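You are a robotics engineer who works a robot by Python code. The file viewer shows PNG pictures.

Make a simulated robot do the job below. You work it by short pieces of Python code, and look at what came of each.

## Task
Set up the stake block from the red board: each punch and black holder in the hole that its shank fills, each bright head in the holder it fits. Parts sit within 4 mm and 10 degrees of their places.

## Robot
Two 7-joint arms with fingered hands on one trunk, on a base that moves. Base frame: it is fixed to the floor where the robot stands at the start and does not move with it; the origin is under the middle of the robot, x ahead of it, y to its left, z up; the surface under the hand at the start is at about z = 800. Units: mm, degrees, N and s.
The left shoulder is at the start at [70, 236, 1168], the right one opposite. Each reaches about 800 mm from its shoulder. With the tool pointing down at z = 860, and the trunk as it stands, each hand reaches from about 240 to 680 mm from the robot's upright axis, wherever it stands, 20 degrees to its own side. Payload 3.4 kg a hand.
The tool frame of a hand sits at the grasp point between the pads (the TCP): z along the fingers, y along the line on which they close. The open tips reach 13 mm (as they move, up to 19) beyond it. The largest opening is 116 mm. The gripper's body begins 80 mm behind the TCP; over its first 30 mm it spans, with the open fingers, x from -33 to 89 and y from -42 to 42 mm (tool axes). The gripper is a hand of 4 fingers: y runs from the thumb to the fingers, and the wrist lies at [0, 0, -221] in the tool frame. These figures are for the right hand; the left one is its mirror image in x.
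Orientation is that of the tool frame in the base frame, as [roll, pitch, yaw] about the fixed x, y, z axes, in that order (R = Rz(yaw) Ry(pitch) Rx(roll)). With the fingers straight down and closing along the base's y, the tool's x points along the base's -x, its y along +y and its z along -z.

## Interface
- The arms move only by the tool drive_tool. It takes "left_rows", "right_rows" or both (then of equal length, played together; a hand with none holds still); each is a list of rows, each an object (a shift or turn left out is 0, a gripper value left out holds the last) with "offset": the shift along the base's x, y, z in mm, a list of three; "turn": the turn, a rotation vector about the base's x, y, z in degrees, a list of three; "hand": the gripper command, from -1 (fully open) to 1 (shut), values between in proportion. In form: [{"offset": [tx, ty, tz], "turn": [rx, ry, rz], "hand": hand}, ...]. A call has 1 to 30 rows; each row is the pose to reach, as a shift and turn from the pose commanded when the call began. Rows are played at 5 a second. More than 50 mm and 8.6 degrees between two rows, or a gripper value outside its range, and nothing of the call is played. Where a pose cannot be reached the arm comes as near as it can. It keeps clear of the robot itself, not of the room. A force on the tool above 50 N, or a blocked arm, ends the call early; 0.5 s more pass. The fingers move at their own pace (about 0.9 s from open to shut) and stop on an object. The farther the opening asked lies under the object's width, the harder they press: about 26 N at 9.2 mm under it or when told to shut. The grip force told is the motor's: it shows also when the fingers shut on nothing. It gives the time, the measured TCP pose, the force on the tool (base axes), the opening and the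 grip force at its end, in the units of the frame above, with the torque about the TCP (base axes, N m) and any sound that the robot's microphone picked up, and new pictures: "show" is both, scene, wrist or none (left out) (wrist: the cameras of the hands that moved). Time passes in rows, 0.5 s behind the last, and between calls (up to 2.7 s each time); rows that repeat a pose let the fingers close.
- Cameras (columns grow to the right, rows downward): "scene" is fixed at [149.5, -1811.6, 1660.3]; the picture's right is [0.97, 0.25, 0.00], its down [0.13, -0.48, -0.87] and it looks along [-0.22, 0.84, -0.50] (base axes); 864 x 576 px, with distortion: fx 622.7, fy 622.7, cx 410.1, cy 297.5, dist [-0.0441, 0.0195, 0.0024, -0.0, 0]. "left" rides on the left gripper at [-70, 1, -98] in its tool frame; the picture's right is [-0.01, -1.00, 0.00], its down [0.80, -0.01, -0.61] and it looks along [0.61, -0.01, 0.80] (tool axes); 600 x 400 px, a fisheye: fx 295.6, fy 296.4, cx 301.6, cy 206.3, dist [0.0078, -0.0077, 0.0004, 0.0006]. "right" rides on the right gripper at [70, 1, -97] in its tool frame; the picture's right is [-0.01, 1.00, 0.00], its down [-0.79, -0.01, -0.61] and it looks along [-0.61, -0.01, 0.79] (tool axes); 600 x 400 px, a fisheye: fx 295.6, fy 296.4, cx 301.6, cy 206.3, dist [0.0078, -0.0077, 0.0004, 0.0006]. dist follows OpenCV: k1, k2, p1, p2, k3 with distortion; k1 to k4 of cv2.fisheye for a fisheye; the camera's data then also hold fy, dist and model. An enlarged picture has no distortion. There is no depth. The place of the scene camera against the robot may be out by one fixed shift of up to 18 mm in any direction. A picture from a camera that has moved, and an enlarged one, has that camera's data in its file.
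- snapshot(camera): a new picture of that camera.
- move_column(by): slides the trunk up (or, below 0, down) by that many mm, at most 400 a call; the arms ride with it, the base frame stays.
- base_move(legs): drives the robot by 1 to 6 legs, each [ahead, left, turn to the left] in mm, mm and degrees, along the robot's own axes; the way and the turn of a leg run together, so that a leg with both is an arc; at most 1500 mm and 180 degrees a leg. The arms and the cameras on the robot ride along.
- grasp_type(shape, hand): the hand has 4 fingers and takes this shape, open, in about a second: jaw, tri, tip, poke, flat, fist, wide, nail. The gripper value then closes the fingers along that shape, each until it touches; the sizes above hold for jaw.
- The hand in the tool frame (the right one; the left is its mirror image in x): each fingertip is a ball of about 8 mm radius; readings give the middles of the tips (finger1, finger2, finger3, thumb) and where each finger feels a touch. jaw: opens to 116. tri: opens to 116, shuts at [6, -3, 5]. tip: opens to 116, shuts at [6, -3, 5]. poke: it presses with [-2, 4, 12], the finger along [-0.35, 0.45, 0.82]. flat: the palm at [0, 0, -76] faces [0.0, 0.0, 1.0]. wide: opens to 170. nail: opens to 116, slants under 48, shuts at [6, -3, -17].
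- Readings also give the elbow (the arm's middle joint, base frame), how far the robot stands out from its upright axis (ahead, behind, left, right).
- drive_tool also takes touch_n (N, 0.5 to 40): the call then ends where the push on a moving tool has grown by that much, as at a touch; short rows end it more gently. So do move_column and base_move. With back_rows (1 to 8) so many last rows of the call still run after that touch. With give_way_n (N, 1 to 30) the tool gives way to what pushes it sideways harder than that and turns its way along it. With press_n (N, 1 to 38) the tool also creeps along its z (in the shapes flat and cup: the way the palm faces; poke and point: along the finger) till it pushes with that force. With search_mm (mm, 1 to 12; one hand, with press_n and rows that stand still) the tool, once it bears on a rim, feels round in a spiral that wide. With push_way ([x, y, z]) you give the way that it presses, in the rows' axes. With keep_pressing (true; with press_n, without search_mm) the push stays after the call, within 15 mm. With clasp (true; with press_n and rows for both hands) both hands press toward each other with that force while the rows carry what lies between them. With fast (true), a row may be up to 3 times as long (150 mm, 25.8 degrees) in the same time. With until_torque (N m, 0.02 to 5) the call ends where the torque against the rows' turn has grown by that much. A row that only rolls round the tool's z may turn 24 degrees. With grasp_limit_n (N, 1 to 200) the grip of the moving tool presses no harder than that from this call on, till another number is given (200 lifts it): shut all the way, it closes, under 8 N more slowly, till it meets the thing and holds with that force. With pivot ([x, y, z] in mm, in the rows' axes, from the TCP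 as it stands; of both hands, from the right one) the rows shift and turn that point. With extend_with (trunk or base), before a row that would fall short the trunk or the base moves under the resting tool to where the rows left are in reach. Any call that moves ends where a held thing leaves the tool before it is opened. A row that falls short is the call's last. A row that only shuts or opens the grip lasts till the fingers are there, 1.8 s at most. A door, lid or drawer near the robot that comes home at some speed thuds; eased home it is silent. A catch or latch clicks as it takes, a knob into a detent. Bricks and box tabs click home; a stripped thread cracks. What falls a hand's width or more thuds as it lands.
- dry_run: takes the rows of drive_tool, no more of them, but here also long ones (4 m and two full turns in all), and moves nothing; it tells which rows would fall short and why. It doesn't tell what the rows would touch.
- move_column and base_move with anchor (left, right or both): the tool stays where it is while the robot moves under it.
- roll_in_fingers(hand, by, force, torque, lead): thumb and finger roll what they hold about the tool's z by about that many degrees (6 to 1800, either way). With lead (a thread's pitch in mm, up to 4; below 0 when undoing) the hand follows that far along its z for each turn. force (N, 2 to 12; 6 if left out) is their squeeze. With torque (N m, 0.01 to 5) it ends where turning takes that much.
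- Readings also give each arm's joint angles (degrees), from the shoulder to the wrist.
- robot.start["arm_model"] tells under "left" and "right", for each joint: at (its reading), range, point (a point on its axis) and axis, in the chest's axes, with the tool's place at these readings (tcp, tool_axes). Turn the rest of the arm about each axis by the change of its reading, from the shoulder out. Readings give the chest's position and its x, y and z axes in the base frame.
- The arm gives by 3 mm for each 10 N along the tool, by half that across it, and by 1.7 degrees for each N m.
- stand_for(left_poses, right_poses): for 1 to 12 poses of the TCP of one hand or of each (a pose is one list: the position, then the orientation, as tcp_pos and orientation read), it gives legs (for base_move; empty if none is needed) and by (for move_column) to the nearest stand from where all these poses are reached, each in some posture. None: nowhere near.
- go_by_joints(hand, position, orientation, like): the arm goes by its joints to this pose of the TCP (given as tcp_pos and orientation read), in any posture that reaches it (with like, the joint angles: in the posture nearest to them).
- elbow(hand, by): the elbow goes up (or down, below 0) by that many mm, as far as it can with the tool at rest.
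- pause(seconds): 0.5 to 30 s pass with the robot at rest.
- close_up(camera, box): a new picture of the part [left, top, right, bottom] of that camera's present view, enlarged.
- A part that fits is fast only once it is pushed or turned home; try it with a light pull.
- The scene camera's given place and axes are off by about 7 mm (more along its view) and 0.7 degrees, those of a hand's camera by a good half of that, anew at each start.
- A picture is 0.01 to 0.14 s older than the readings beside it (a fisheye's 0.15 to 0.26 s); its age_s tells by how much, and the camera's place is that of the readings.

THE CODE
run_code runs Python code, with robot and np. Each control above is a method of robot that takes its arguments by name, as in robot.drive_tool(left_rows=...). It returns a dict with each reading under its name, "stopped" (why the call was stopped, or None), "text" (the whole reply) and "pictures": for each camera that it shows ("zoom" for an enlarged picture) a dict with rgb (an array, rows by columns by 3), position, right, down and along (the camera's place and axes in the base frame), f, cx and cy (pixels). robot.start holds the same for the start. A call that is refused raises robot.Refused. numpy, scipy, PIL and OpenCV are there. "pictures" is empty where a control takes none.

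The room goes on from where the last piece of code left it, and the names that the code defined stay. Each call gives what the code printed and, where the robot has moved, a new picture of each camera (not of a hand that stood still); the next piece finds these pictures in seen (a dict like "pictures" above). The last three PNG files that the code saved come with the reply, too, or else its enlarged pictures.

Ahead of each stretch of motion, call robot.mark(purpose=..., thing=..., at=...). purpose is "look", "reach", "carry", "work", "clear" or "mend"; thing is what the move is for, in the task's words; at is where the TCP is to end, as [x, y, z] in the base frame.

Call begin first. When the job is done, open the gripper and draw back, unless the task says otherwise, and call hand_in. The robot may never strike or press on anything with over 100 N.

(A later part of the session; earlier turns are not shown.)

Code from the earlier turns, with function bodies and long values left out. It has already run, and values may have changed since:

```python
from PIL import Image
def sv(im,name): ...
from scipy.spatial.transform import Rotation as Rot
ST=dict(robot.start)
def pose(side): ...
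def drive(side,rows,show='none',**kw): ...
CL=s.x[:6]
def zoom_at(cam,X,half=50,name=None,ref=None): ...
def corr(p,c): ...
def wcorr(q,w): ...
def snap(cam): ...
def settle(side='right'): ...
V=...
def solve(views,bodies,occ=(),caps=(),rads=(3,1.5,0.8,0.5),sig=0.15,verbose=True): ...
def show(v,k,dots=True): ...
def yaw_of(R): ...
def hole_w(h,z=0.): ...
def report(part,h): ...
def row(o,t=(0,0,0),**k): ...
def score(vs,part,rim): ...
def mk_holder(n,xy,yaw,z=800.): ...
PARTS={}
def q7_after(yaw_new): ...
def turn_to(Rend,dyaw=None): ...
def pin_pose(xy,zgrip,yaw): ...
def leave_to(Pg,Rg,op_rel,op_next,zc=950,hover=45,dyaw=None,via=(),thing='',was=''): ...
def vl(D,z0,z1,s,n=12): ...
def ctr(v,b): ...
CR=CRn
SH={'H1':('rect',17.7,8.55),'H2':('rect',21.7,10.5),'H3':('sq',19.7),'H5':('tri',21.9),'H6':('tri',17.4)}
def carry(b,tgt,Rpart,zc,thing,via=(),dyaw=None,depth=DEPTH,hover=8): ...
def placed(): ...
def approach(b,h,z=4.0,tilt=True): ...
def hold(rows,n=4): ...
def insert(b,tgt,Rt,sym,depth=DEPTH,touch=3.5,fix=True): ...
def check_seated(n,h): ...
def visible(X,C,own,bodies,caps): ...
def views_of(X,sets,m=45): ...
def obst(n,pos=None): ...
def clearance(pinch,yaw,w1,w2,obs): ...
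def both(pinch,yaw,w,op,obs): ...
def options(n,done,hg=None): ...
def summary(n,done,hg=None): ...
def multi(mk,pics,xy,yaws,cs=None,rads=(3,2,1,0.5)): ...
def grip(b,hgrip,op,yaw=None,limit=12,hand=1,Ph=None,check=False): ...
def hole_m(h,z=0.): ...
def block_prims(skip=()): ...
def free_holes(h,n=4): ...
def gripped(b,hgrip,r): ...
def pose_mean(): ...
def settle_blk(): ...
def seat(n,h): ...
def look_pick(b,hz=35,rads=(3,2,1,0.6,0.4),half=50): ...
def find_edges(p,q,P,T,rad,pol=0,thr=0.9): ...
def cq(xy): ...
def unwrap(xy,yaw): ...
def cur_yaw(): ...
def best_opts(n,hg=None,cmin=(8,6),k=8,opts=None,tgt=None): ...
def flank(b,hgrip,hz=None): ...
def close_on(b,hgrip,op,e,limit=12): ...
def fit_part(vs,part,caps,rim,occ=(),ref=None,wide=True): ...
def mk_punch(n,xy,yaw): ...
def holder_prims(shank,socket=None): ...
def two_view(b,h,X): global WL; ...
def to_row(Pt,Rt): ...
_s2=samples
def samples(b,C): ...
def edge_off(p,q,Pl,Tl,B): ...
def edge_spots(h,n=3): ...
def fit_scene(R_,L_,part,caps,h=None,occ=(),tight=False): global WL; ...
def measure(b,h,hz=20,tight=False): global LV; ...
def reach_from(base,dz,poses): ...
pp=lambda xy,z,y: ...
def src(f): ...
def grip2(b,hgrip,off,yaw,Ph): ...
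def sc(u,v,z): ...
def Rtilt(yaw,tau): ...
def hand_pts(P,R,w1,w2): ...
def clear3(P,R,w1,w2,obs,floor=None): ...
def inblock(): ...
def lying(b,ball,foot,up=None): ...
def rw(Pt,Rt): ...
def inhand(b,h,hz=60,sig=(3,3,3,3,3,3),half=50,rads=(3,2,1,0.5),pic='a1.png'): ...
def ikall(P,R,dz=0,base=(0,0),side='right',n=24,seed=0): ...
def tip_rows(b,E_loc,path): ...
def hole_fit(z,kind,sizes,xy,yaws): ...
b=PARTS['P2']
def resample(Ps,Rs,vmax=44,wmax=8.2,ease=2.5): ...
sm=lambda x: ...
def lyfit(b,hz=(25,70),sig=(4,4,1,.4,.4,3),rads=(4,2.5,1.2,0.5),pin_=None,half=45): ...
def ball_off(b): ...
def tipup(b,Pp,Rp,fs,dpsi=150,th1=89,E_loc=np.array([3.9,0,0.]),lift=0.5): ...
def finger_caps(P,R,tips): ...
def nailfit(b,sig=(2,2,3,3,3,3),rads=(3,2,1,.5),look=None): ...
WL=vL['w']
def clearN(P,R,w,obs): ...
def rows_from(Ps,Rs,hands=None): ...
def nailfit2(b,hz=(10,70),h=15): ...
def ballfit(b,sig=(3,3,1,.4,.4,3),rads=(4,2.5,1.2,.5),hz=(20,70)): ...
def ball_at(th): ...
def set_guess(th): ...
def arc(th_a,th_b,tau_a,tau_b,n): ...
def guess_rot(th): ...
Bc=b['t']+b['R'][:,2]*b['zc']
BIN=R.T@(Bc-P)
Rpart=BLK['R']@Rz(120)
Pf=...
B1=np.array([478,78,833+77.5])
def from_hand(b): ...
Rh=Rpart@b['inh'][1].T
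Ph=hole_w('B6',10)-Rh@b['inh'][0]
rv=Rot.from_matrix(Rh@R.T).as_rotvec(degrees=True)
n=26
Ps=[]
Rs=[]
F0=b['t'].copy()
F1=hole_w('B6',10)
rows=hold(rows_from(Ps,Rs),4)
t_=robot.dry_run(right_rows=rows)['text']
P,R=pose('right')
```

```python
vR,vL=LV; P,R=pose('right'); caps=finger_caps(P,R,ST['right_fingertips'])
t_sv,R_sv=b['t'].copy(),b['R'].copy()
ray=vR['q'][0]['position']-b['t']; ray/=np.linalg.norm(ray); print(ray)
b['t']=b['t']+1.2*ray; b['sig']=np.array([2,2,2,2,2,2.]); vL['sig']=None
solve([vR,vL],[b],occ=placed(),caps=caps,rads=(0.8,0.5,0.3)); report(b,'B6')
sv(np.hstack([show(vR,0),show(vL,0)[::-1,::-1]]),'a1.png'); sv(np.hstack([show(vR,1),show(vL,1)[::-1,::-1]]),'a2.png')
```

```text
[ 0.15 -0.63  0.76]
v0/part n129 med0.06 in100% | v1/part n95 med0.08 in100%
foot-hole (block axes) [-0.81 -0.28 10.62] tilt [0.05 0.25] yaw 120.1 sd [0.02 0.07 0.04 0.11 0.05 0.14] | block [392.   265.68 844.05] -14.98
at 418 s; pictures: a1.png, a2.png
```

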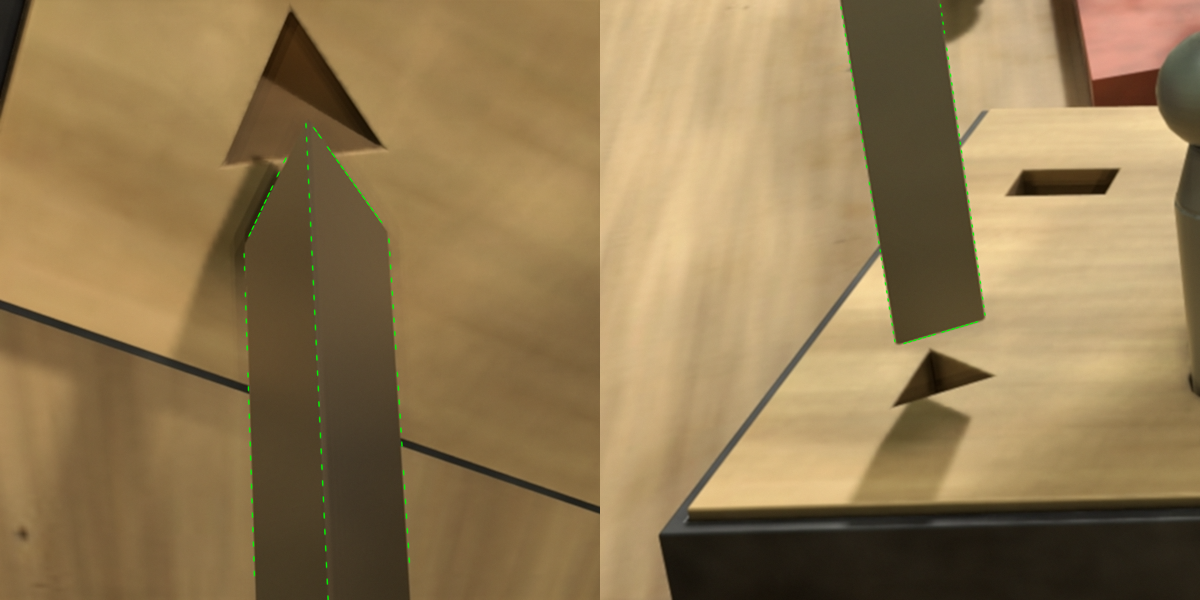

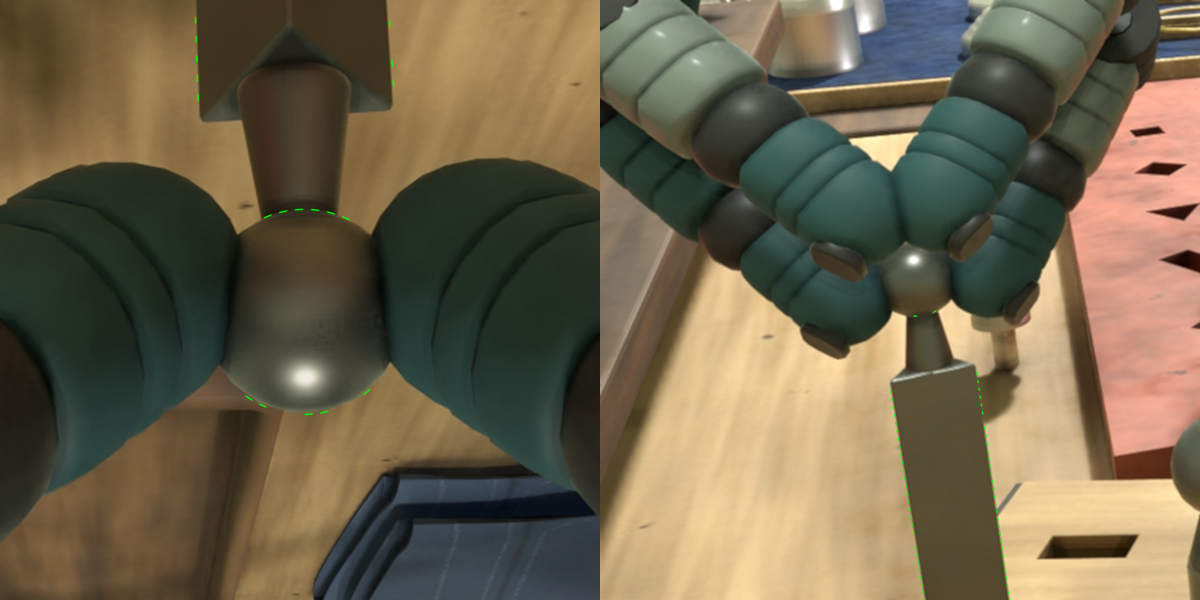

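```python
b['inh']=(R.T@(b['t']-P),R.T@b['R'])
r=approach(b,'B6',4.0)
def remeasure(b,h):
    e=measure(b,h,tight=True); vR,vL=LV; P,R=pose('right'); caps=finger_caps(P,R,ST['right_fingertips'])
    b['sig']=np.array([2,2,2,2,2,2.]); vL['sig']=None
    solve([vR,vL],[b],occ=placed(),caps=caps,rads=(0.6,0.4,0.3)); e,_=report(b,h); b['inh']=(R.T@(b['t']-P),R.T@b['R'])
    sv(np.hstack([show(vR,0),show(vL,0)[::-1,::-1]]),'a1.png'); return e
e=remeasure(b,'B6')
```

```text
move [ 0.86  0.08 -6.62] [0. 0. 0.]
t 419.0 stop None | pos [544.4, 270.5, 938.8] ori [177.8, 37.7, -80.2] F [0.0, 1.0, -1.1] open 4.1 gf 6.6 q [88.5, 26.2, -84.2, 71.6, -60.3, 74.8, 31.3]
v0/block n113 med0.03 in100% | v0/part n139 med0.08 in100% | v1/block n126 med0.07 in98% | v1/part n80 med0.06 in100%
foot-hole (block axes) [-0.85  0.05  3.89] tilt [0.04 0.32] yaw 120.0 sd [0.03 0.08 0.06 0.08 0.04 0.14] | block [393.63 266.21 843.85] -14.86
in hand [65.16 -0.9  64.33] lean [-35.13   1.43]
v0/part n136 med0.07 in100% | v1/part n89 med0.07 in100%
foot-hole (block axes) [-0.86  0.04  3.86] tilt [0.06 0.35] yaw 119.95 sd [0.02 0.06 0.03 0.1  0.04 0.14] | block [393.63 266.21 843.85] -14.86
at 419 s; pictures: scene, right, a1.png
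```

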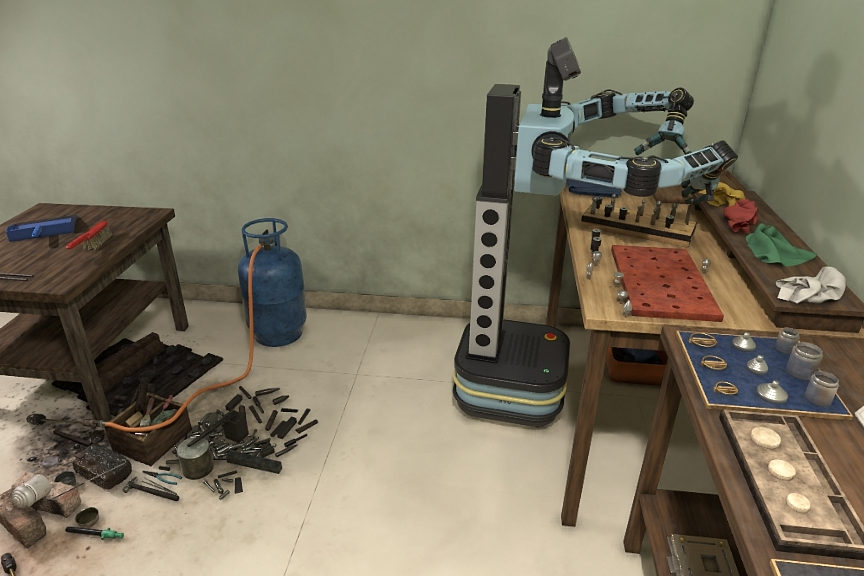

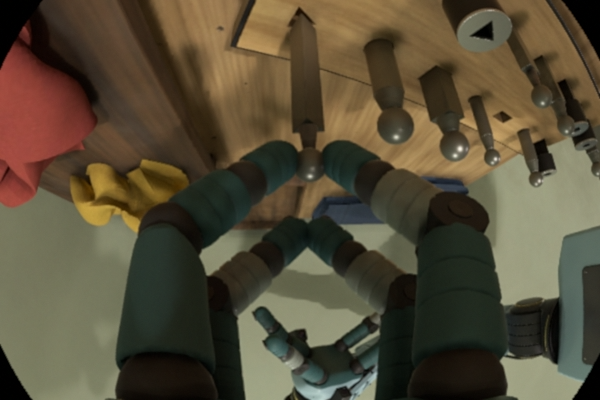

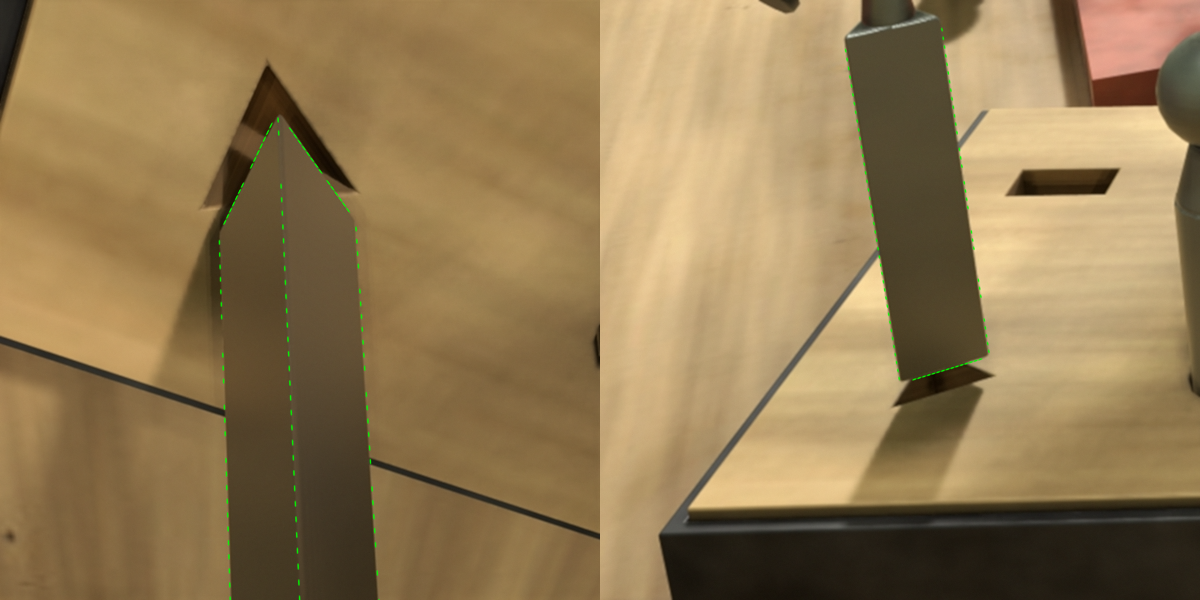

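```python
r=approach(b,'B6',2.0)
e=remeasure(b,'B6')
```

```text
move [ 0.82 -0.26 -1.86] [0. 0. 0.]
t 420.3 stop None | pos [545.9, 270.7, 936.4] ori [177.8, 37.7, -80.2] F [0.0, 0.0, -0.7] open 2.7 gf 6.8 q [88.3, 26.1, -84.3, 71.4, -60.4, 74.7, 31.1]
v0/block n102 med0.03 in100% | v0/part n141 med0.06 in100% | v1/block n126 med0.05 in98% | v1/part n70 med0.05 in100%
foot-hole (block axes) [-0.19 -0.33  1.92] tilt [0.11 0.41] yaw 119.98 sd [0.02 0.08 0.06 0.08 0.04 0.14] | block [393.01 266.48 842.98] -14.88
in hand [65.17 -0.86 64.39] lean [-35.19   1.36]
v0/part n140 med0.05 in100% | v1/part n77 med0.06 in100%
foot-hole (block axes) [-0.2  -0.34  1.92] tilt [0.13 0.43] yaw 119.9 sd [0.02 0.06 0.03 0.09 0.04 0.14] | block [393.01 266.48 842.98] -14.88
at 420 s; pictures: scene, a1.png
```

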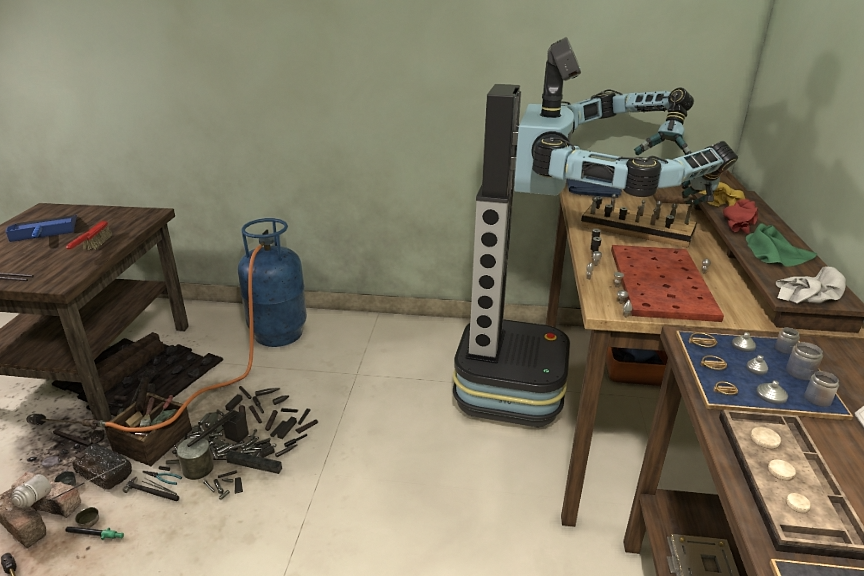

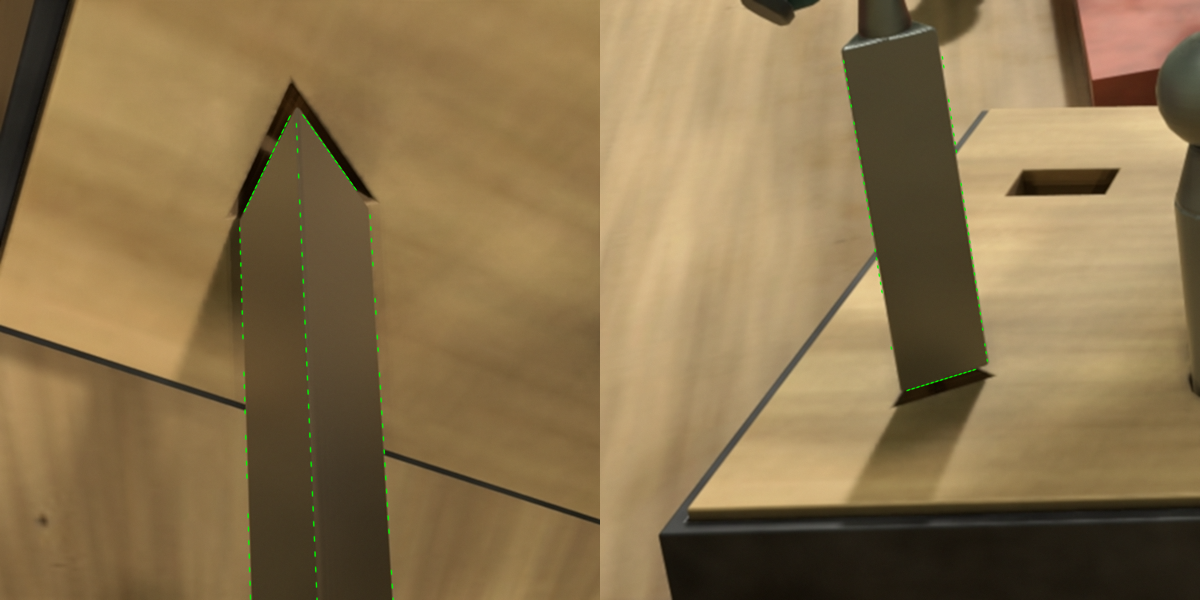

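```python
o=hole_w('B6',1.92)-b['t']; o[2]=0; o*=0.8
zs=[1.2,0.5,-0.2,-0.9,-1.7,-2.7,-4,-6,-9,-12,-15,-18,-21,-23.5,-25.5,-26.7]
rows=[row(o+[0,0,z-1.92]) for z in zs]
r=drive('right',rows,touch_n=2.0); print(ST['right_fingertips'])
from_hand(b); print(b['t']-hole_w('B6'))
z1=zoom_at('right',hole_w('B6',20),70,ref=corr(settle(),CR)); ql=wcorr(corr(snap('left'),CL),WL); z2=zoom_at('left',hole_w('B6',30),50,ref=ql)
sv(np.hstack([z1['rgb'],z2['rgb'][::-1,::-1]]),'a1.png')
```

```text
t 424.1 stop None | pos [546.0, 270.8, 908.7] ori [177.8, 37.7, -80.2] F [1.1, 0.0, -0.3] open 1.9 gf 7.2 q [85.5, 26.1, -85.2, 71.3, -61.6, 72.4, 29.4]
[[18.9, 11.4, 5.7], [-18.8, 6.8, 3.6], [-19.4, -6.6, 4.1], [18.9, -11.2, 4.6]]
[  0.91  -0.06 -25.23]
at 424 s; pictures: scene, right, a1.png
```

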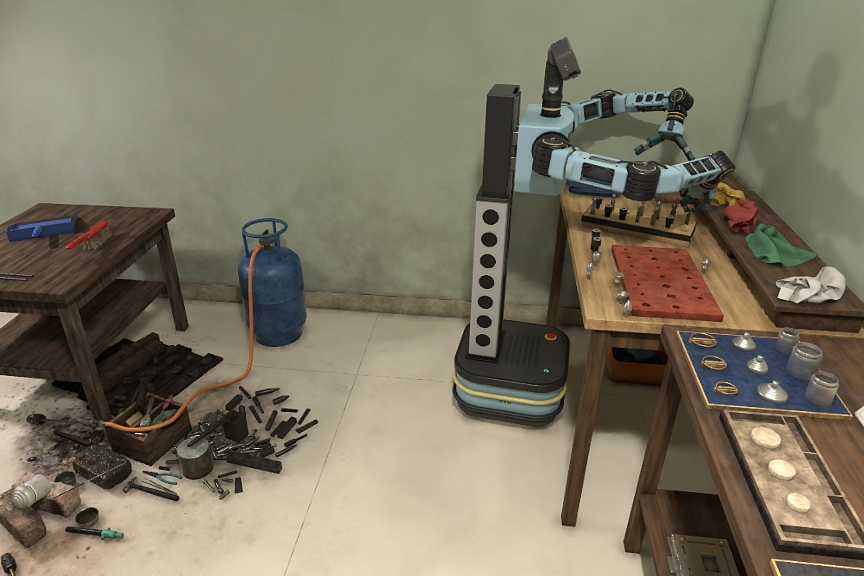

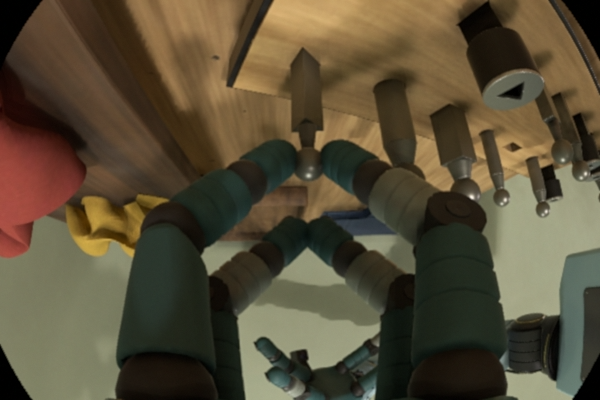

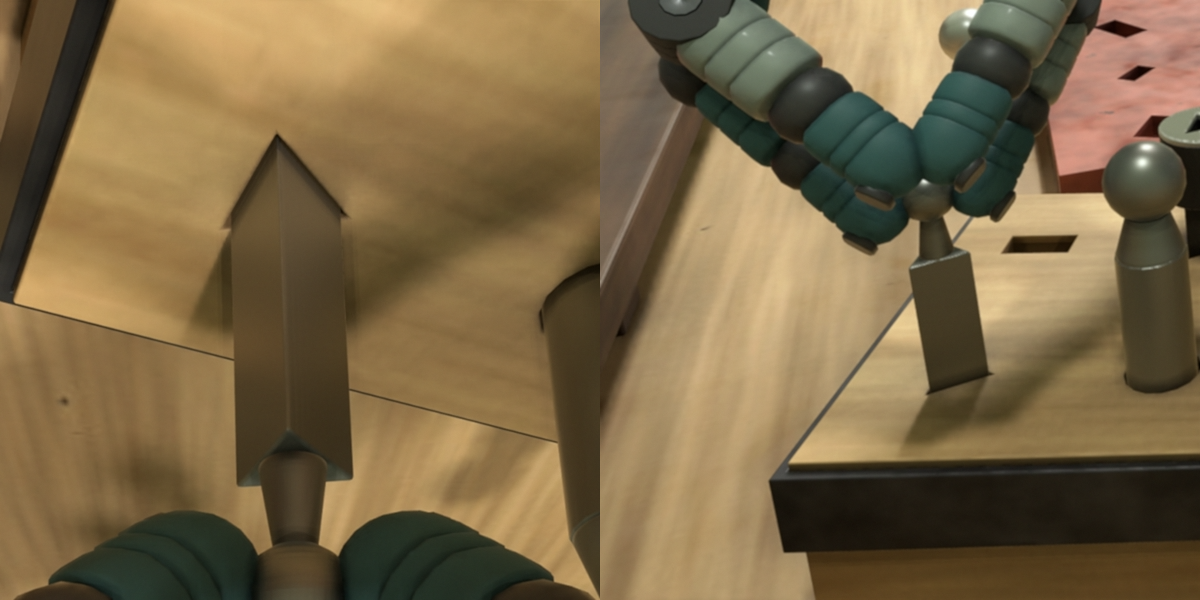

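```python
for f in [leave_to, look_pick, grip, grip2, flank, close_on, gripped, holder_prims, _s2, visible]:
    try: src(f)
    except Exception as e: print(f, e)
print(PARTS['H1']['t'],yaw_of(PARTS['H1']['R']),PARTS['H2']['t'],yaw_of(PARTS['H2']['R']), SH)
```

```text
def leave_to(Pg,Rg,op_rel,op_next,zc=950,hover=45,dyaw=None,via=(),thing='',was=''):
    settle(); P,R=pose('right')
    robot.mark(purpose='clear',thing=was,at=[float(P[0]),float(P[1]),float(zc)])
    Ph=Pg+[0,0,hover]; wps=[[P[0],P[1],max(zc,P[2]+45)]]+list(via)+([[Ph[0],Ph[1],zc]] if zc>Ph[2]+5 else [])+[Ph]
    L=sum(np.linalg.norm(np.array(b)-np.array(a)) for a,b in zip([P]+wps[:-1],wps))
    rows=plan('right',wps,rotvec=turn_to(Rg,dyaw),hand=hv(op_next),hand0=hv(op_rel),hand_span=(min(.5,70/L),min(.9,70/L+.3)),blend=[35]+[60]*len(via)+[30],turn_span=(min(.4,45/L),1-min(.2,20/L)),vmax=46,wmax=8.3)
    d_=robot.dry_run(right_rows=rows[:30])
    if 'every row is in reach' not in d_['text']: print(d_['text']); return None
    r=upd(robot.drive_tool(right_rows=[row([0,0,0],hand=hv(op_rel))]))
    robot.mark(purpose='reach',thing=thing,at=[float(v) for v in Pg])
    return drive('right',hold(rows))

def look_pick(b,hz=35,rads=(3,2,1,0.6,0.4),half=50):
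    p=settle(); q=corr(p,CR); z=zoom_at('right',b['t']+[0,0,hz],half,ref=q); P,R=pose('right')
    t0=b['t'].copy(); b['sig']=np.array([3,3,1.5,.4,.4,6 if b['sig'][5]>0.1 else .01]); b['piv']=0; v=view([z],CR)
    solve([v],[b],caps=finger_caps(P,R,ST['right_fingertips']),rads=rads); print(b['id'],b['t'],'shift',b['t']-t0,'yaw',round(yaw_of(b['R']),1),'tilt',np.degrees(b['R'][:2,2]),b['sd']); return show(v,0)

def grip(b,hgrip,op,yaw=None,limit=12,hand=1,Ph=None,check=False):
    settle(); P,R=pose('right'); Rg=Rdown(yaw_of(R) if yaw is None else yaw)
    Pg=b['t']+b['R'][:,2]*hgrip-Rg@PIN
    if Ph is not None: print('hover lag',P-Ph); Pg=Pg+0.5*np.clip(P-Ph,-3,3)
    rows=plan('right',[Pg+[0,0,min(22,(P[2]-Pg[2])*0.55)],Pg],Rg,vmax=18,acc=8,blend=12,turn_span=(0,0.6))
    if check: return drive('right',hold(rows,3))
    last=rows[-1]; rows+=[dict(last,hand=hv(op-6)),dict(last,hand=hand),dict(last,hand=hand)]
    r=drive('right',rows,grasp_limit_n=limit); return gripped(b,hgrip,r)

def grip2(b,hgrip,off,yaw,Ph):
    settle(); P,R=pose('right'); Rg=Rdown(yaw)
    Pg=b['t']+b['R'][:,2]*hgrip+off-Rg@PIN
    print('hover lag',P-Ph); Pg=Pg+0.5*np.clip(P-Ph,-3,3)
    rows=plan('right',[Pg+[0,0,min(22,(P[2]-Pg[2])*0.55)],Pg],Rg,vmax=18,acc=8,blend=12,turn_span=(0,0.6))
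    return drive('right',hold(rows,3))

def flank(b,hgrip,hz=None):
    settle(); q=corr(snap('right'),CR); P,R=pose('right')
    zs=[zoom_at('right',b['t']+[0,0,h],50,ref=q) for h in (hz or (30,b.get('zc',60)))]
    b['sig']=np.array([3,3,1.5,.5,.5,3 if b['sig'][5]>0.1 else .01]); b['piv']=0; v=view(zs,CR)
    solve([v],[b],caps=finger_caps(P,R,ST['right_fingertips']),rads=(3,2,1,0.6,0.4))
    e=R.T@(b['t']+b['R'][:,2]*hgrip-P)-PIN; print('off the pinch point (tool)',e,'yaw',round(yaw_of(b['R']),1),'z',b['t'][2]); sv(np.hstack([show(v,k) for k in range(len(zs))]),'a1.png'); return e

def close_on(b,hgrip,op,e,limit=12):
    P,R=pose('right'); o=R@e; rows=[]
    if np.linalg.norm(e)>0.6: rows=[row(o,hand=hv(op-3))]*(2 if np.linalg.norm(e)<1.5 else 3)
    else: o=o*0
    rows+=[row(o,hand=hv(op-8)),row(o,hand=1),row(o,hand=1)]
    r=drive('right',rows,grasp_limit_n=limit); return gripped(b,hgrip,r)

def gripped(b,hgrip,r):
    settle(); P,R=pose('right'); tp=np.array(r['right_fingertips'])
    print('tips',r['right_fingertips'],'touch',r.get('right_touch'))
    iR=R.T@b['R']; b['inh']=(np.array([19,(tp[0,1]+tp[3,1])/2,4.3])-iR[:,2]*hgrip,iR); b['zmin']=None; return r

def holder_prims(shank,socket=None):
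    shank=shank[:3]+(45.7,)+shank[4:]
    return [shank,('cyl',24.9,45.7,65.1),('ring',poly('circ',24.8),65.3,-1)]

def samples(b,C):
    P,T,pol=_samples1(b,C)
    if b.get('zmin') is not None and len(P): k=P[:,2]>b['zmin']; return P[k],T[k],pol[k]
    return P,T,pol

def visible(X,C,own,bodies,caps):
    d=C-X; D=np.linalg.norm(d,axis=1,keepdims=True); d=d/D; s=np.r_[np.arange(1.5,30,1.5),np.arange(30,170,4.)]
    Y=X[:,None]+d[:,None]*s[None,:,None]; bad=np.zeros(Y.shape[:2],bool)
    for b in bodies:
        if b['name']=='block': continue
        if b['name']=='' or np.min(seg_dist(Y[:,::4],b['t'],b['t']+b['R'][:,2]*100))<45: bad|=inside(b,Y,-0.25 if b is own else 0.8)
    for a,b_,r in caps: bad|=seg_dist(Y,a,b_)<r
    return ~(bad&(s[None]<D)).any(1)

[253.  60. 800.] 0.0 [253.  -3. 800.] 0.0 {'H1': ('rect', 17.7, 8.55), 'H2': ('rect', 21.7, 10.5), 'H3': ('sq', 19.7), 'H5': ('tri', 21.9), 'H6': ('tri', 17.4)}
at 424 s; pictures: none, as the robot has not moved
```

```python
names=[k for k in globals() if k.startswith('V') and k[1:].isdigit()]; print(names, type(globals().get('V')))
try:
    print(len(V))
except Exception as e: print(e)
def sheet(ims,w=400,cols=4,labels=None):
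    out=[]
    for i,im in enumerate(ims):
        I=Image.fromarray(im); s=w/max(I.size); I=I.resize((int(I.size[0]*s),int(I.size[1]*s))); c=np.zeros((w,w,3),np.uint8); a=np.array(I); c[:a.shape[0],:a.shape[1]]=a
        import cv2; cv2.putText(c,str(labels[i] if labels else i),(5,22),cv2.FONT_HERSHEY_SIMPLEX,0.8,(0,255,255),2); out.append(c)
    while len(out)%cols: out.append(np.zeros((w,w,3),np.uint8))
    return np.vstack([np.hstack(out[i:i+cols]) for i in range(0,len(out),cols)])
```

```text
['V0', 'V1', 'V2', 'V3', 'V4', 'V5', 'V6', 'V7', 'V8', 'V9', 'V10', 'V11', 'V12', 'V13', 'V14', 'V15', 'V16'] <class 'dict'>
3
at 424 s; pictures: none, as the robot has not moved
```

```python
ALL=[]
def flat(x):
    if isinstance(x,dict) and 'rgb' in x: return [x]
    if isinstance(x,dict): return [y for v in x.values() for y in flat(v)]
    if isinstance(x,(list,tuple)): return [y for v in x for y in flat(v)]
    return []
for n_ in names+['zs','zl','SK']:
    f=flat(globals()[n_]); print(n_,type(globals()[n_]).__name__,len(f),[ (p['rgb'].shape[:2],np.round(p['position']).tolist()) for p in f[:1]])
    ALL+=[(n_+'.%d'%i,p) for i,p in enumerate(f)]
print(len(ALL))
sv(sheet([p['rgb'] for _,p in ALL[:35]],w=280,cols=7,labels=[n_ for n_,_ in ALL[:35]]),'a1.png')
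if len(ALL)>35: sv(sheet([p['rgb'] for _,p in ALL[35:70]],w=280,cols=7,labels=[n_ for n_,_ in ALL[35:70]]),'a2.png')
if len(ALL)>70: sv(sheet([p['rgb'] for _,p in ALL[70:105]],w=280,cols=7,labels=[n_ for n_,_ in ALL[70:105]]),'a3.png')
```

```text
V0 dict 11 [((600, 600), [356.0, -210.0, 1153.0])]
V1 dict 10 [((600, 600), [416.0, -18.0, 1193.0])]
V2 dict 7 [((600, 600), [535.0, -355.0, 1047.0])]
V3 dict 3 [((600, 600), [547.0, -346.0, 960.0])]
V4 dict 9 [((600, 600), [667.0, 62.0, 1002.0])]
V5 dict 7 [((600, 600), [692.0, -167.0, 1002.0])]
V6 dict 2 [((600, 600), [284.0, -254.0, 1005.0])]
V7 dict 3 [((600, 600), [301.0, 282.0, 1011.0])]
V8 dict 4 [((600, 600), [532.0, 57.0, 1012.0])]
V9 dict 4 [((600, 600), [448.0, 108.0, 1012.0])]
V10 dict 4 [((600, 600), [449.0, -336.0, 1012.0])]
V11 dict 4 [((600, 600), [451.0, -330.0, 967.0])]
V12 dict 2 [((600, 600), [451.0, -333.0, 967.0])]
V13 dict 4 [((600, 600), [437.0, -104.0, 1011.0])]
V14 dict 5 [((600, 600), [445.0, -264.0, 895.0])]
V15 dict 3 [((600, 600), [432.0, -160.0, 968.0])]
V16 dict 4 [((600, 600), [375.0, -128.0, 988.0])]
zs list 0 []
zl dict 1 [((600, 600), [495.0, 565.0, 1038.0])]
SK dict 3 [((600, 600), [259.0, 294.0, 972.0])]
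90
at 424 s; pictures: a1.png, a2.png, a3.png
```

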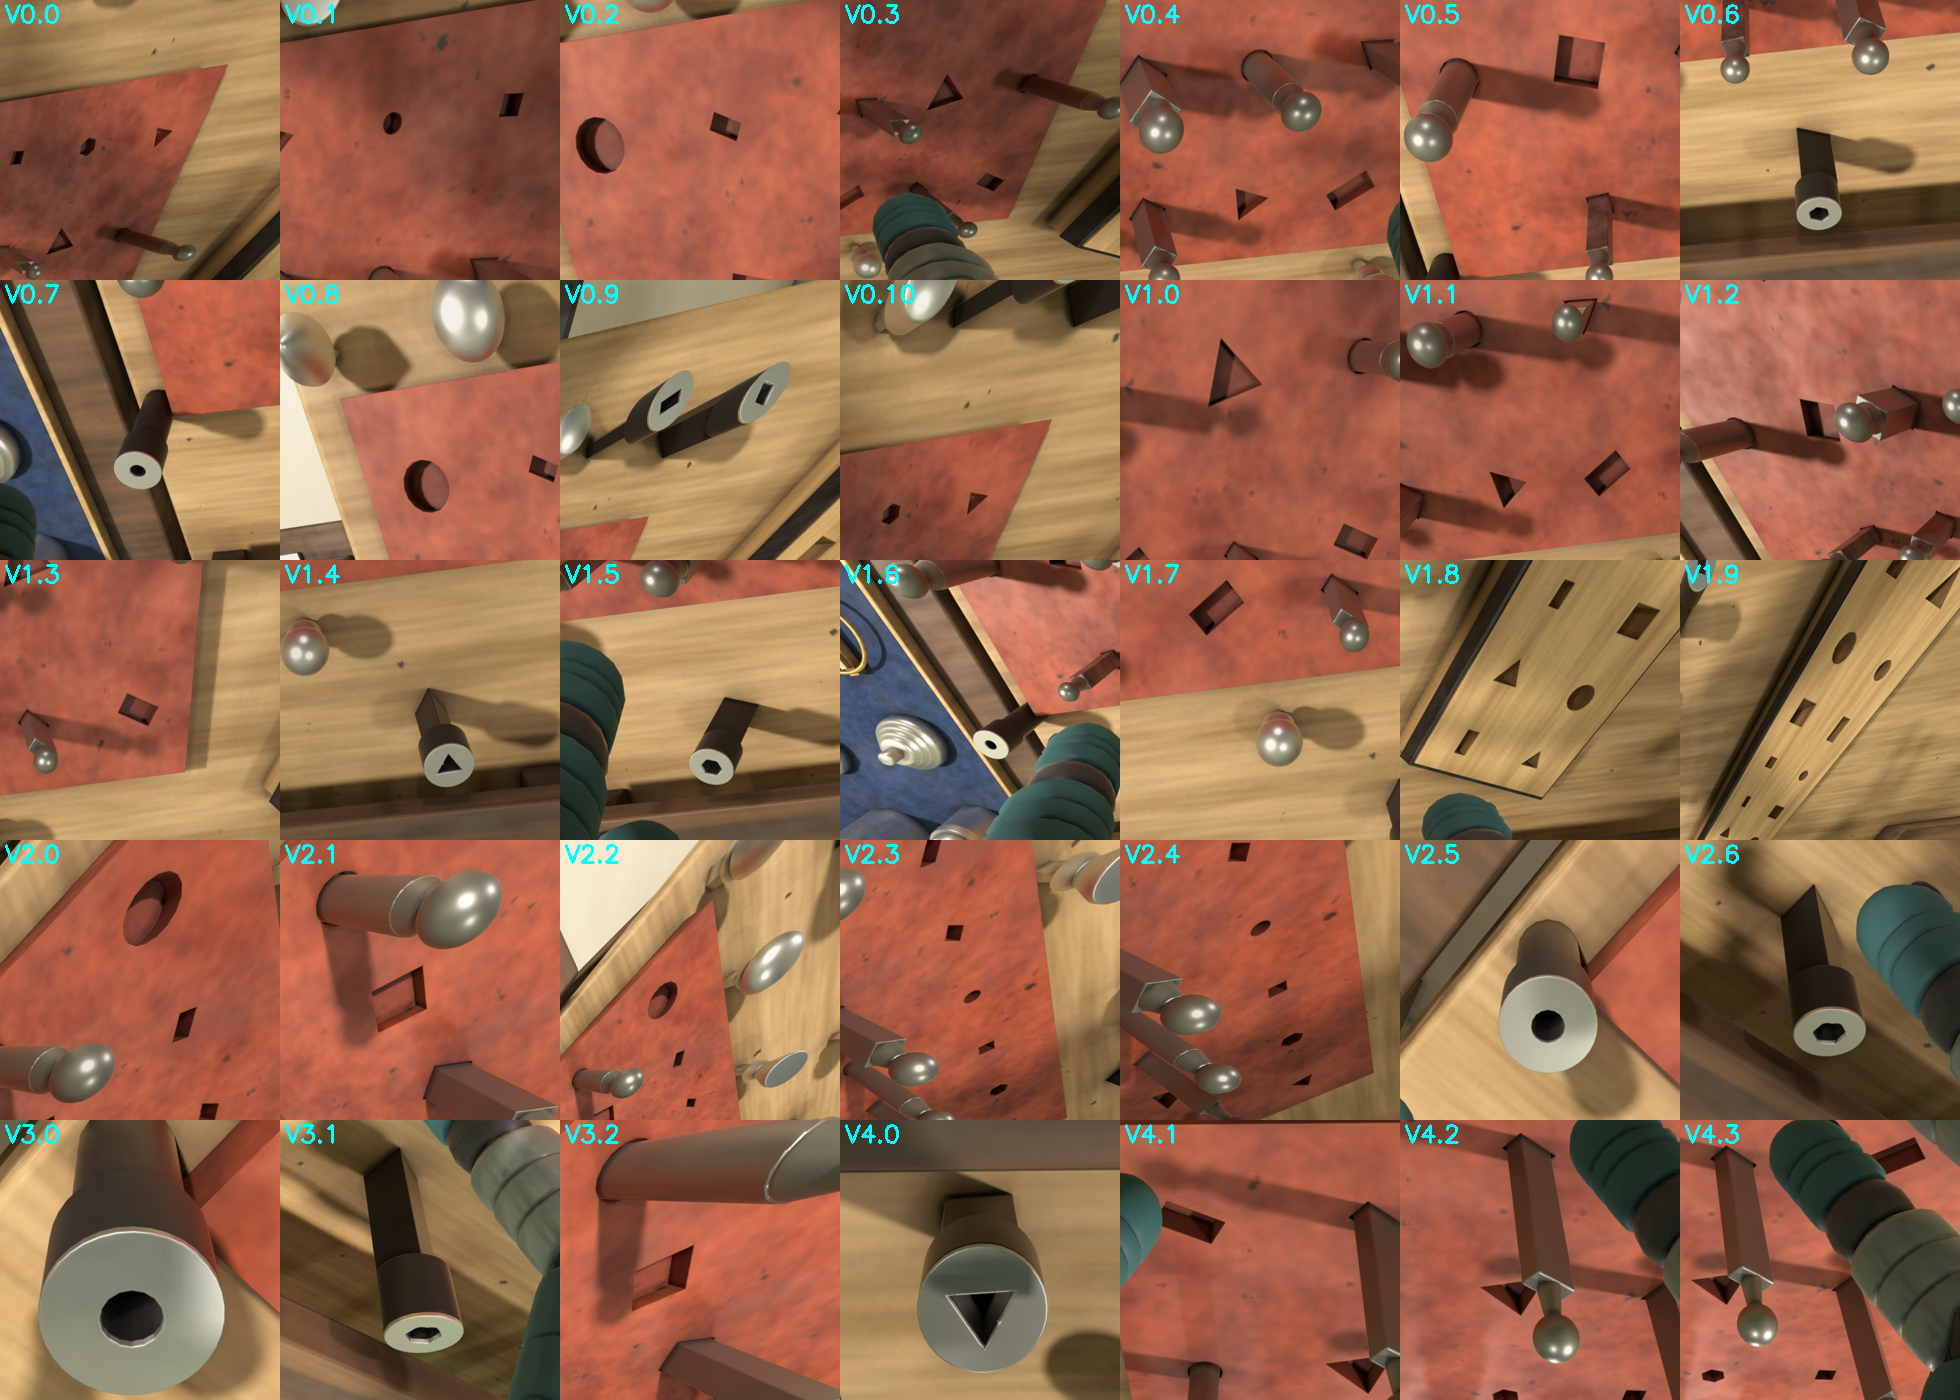

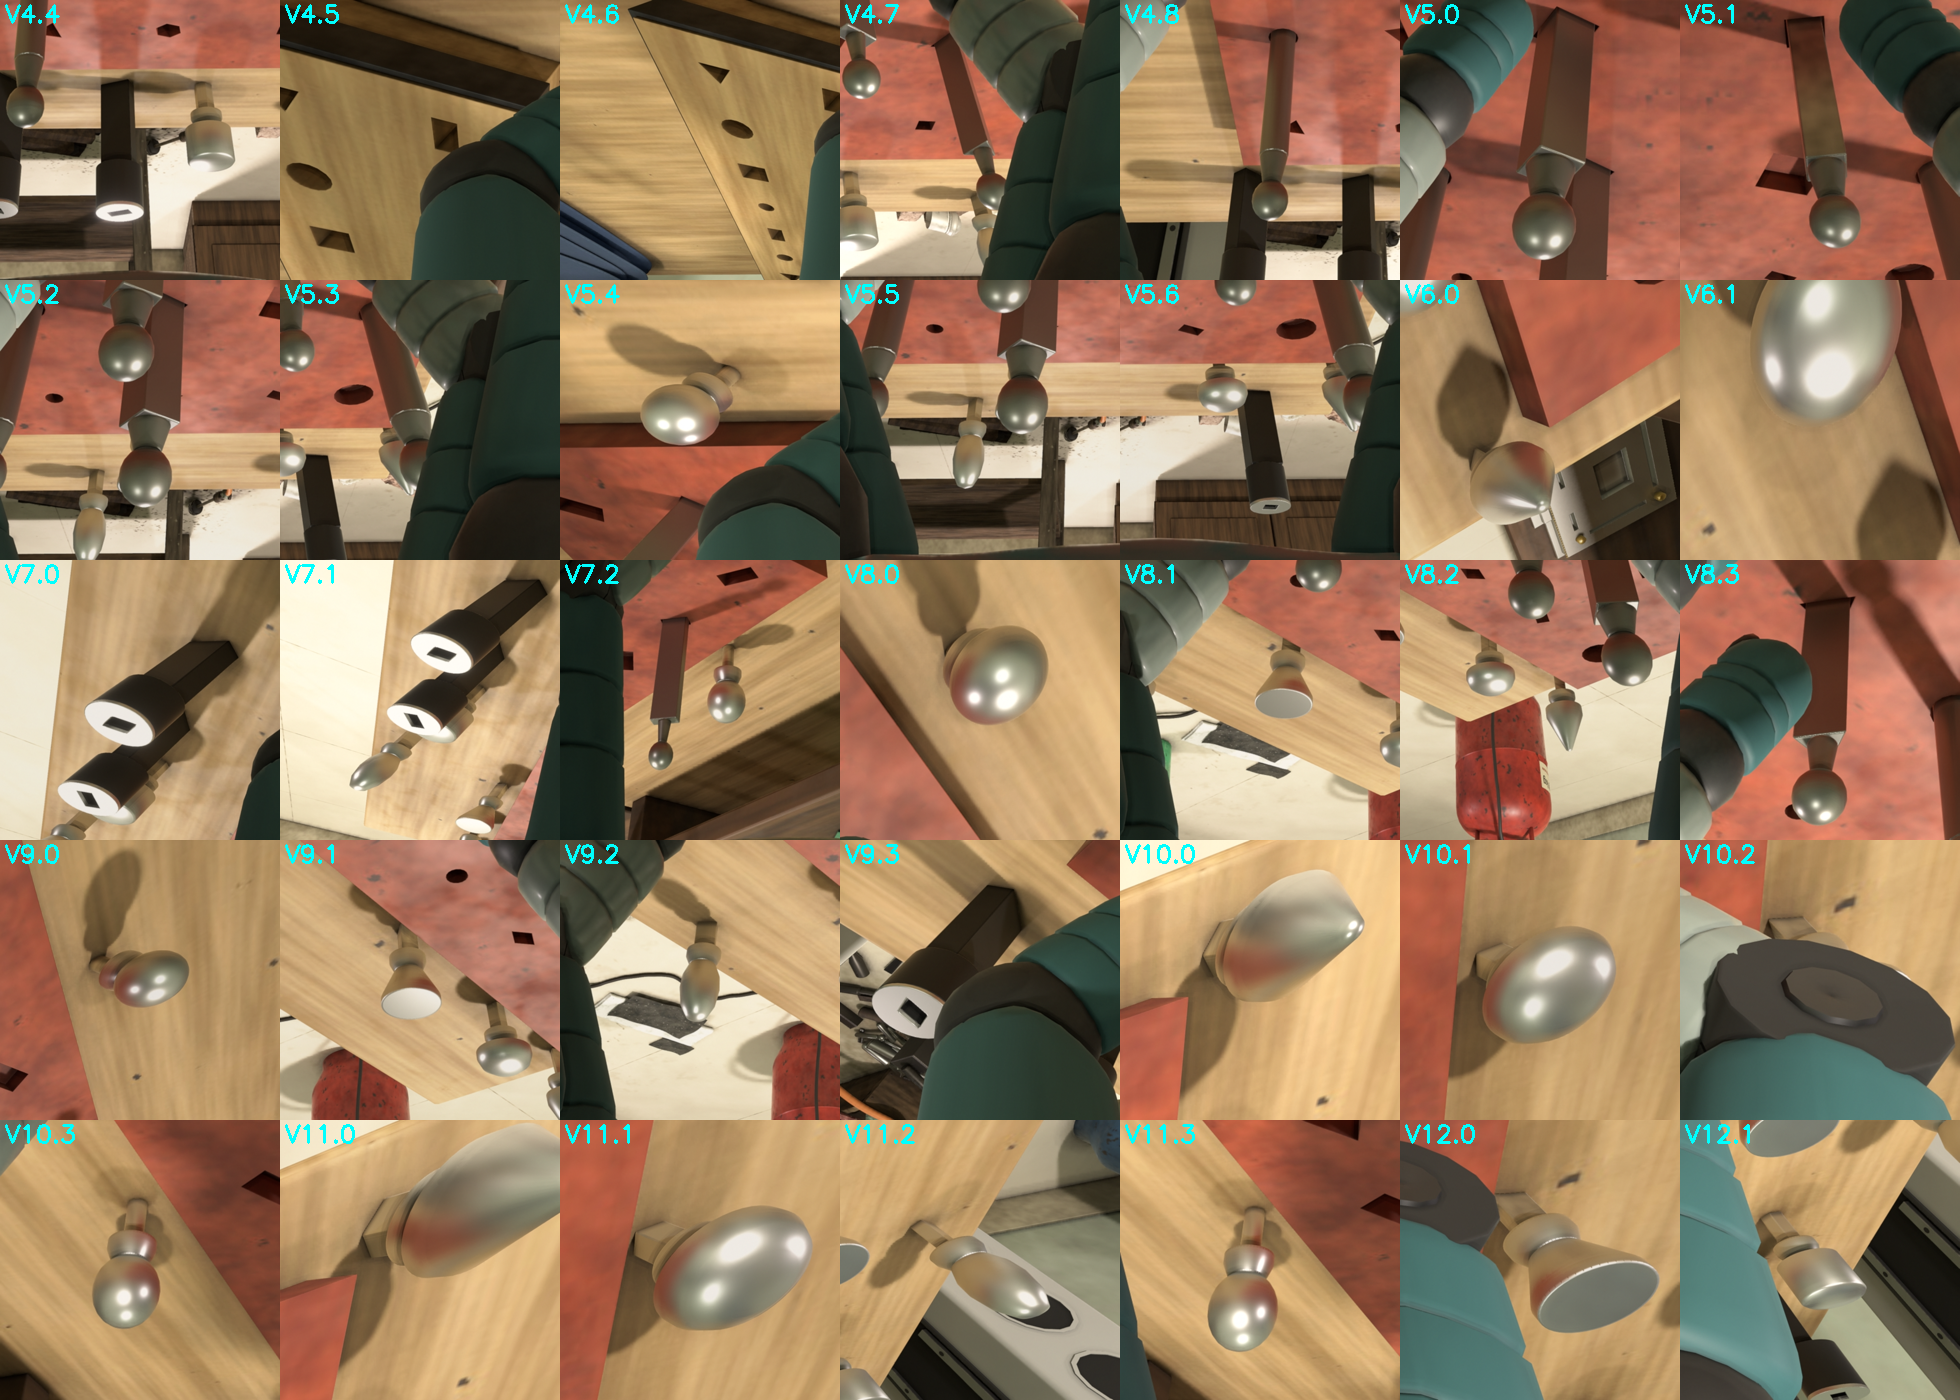

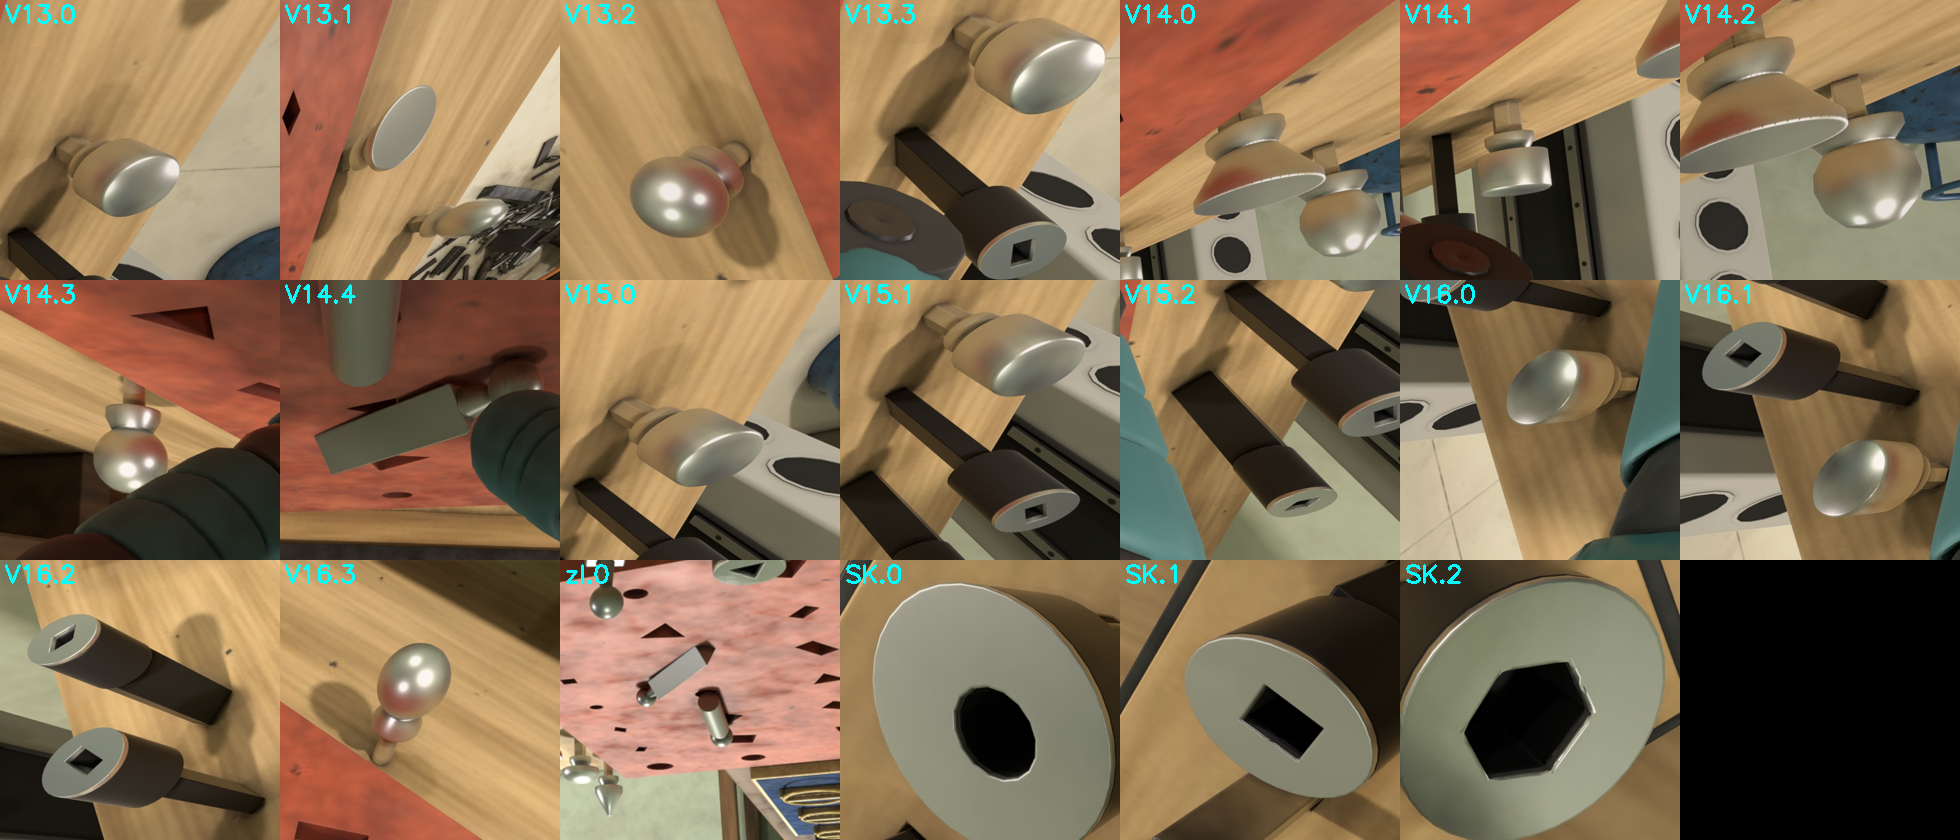

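```python
A=dict(ALL)
picsH={'H1':[A[k] for k in ('V0.9','V7.0','V15.2','V16.2')],'H2':[A[k] for k in ('V0.9','V4.4','V13.3','V15.1','V16.1')]}
res={}
for n_,xy in (('H1',(253,60)),('H2',(253,-3))):
    for m_ in ('H1','H2'):
        bb,vs=multi(lambda xy,yw:mk_holder(m_,xy,yw),picsH[n_],xy,np.arange(0,180,15.),rads=(4,3,2,1,0.5)); res[n_,m_]=(bb,vs)
sv(np.vstack([np.hstack([show(v,0) for v in res['H1',m_][1]]) for m_ in ('H1','H2')]),'a1.png')
sv(np.vstack([np.hstack([show(v,0) for v in res['H2',m_][1][1:]]) for m_ in ('H1','H2')]),'a2.png')
```

```text
H1 103 [252.93  61.72 801.64] 73.8
H2 125 [254.26  57.7  804.59] 87.4
H1 158 [251.44  -1.94 801.39] 179.3
H2 151 [251.61  -3.49 798.57] 19.1
at 424 s; pictures: none, as the robot has not moved
```

```python
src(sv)
def svs(im,name,w=1800):
    I=Image.fromarray(im); s=min(1,w/I.size[0]); I.resize((int(I.size[0]*s),int(I.size[1]*s)),Image.LANCZOS).save(name)
svs(np.vstack([np.hstack([show(v,0) for v in res['H1',m_][1]]) for m_ in ('H1','H2')]),'b1.png')
svs(np.vstack([np.hstack([show(v,0) for v in res['H2',m_][1][1:]]) for m_ in ('H1','H2')]),'b2.png')
```

```text
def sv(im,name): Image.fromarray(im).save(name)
at 424 s; pictures: b1.png, b2.png
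```

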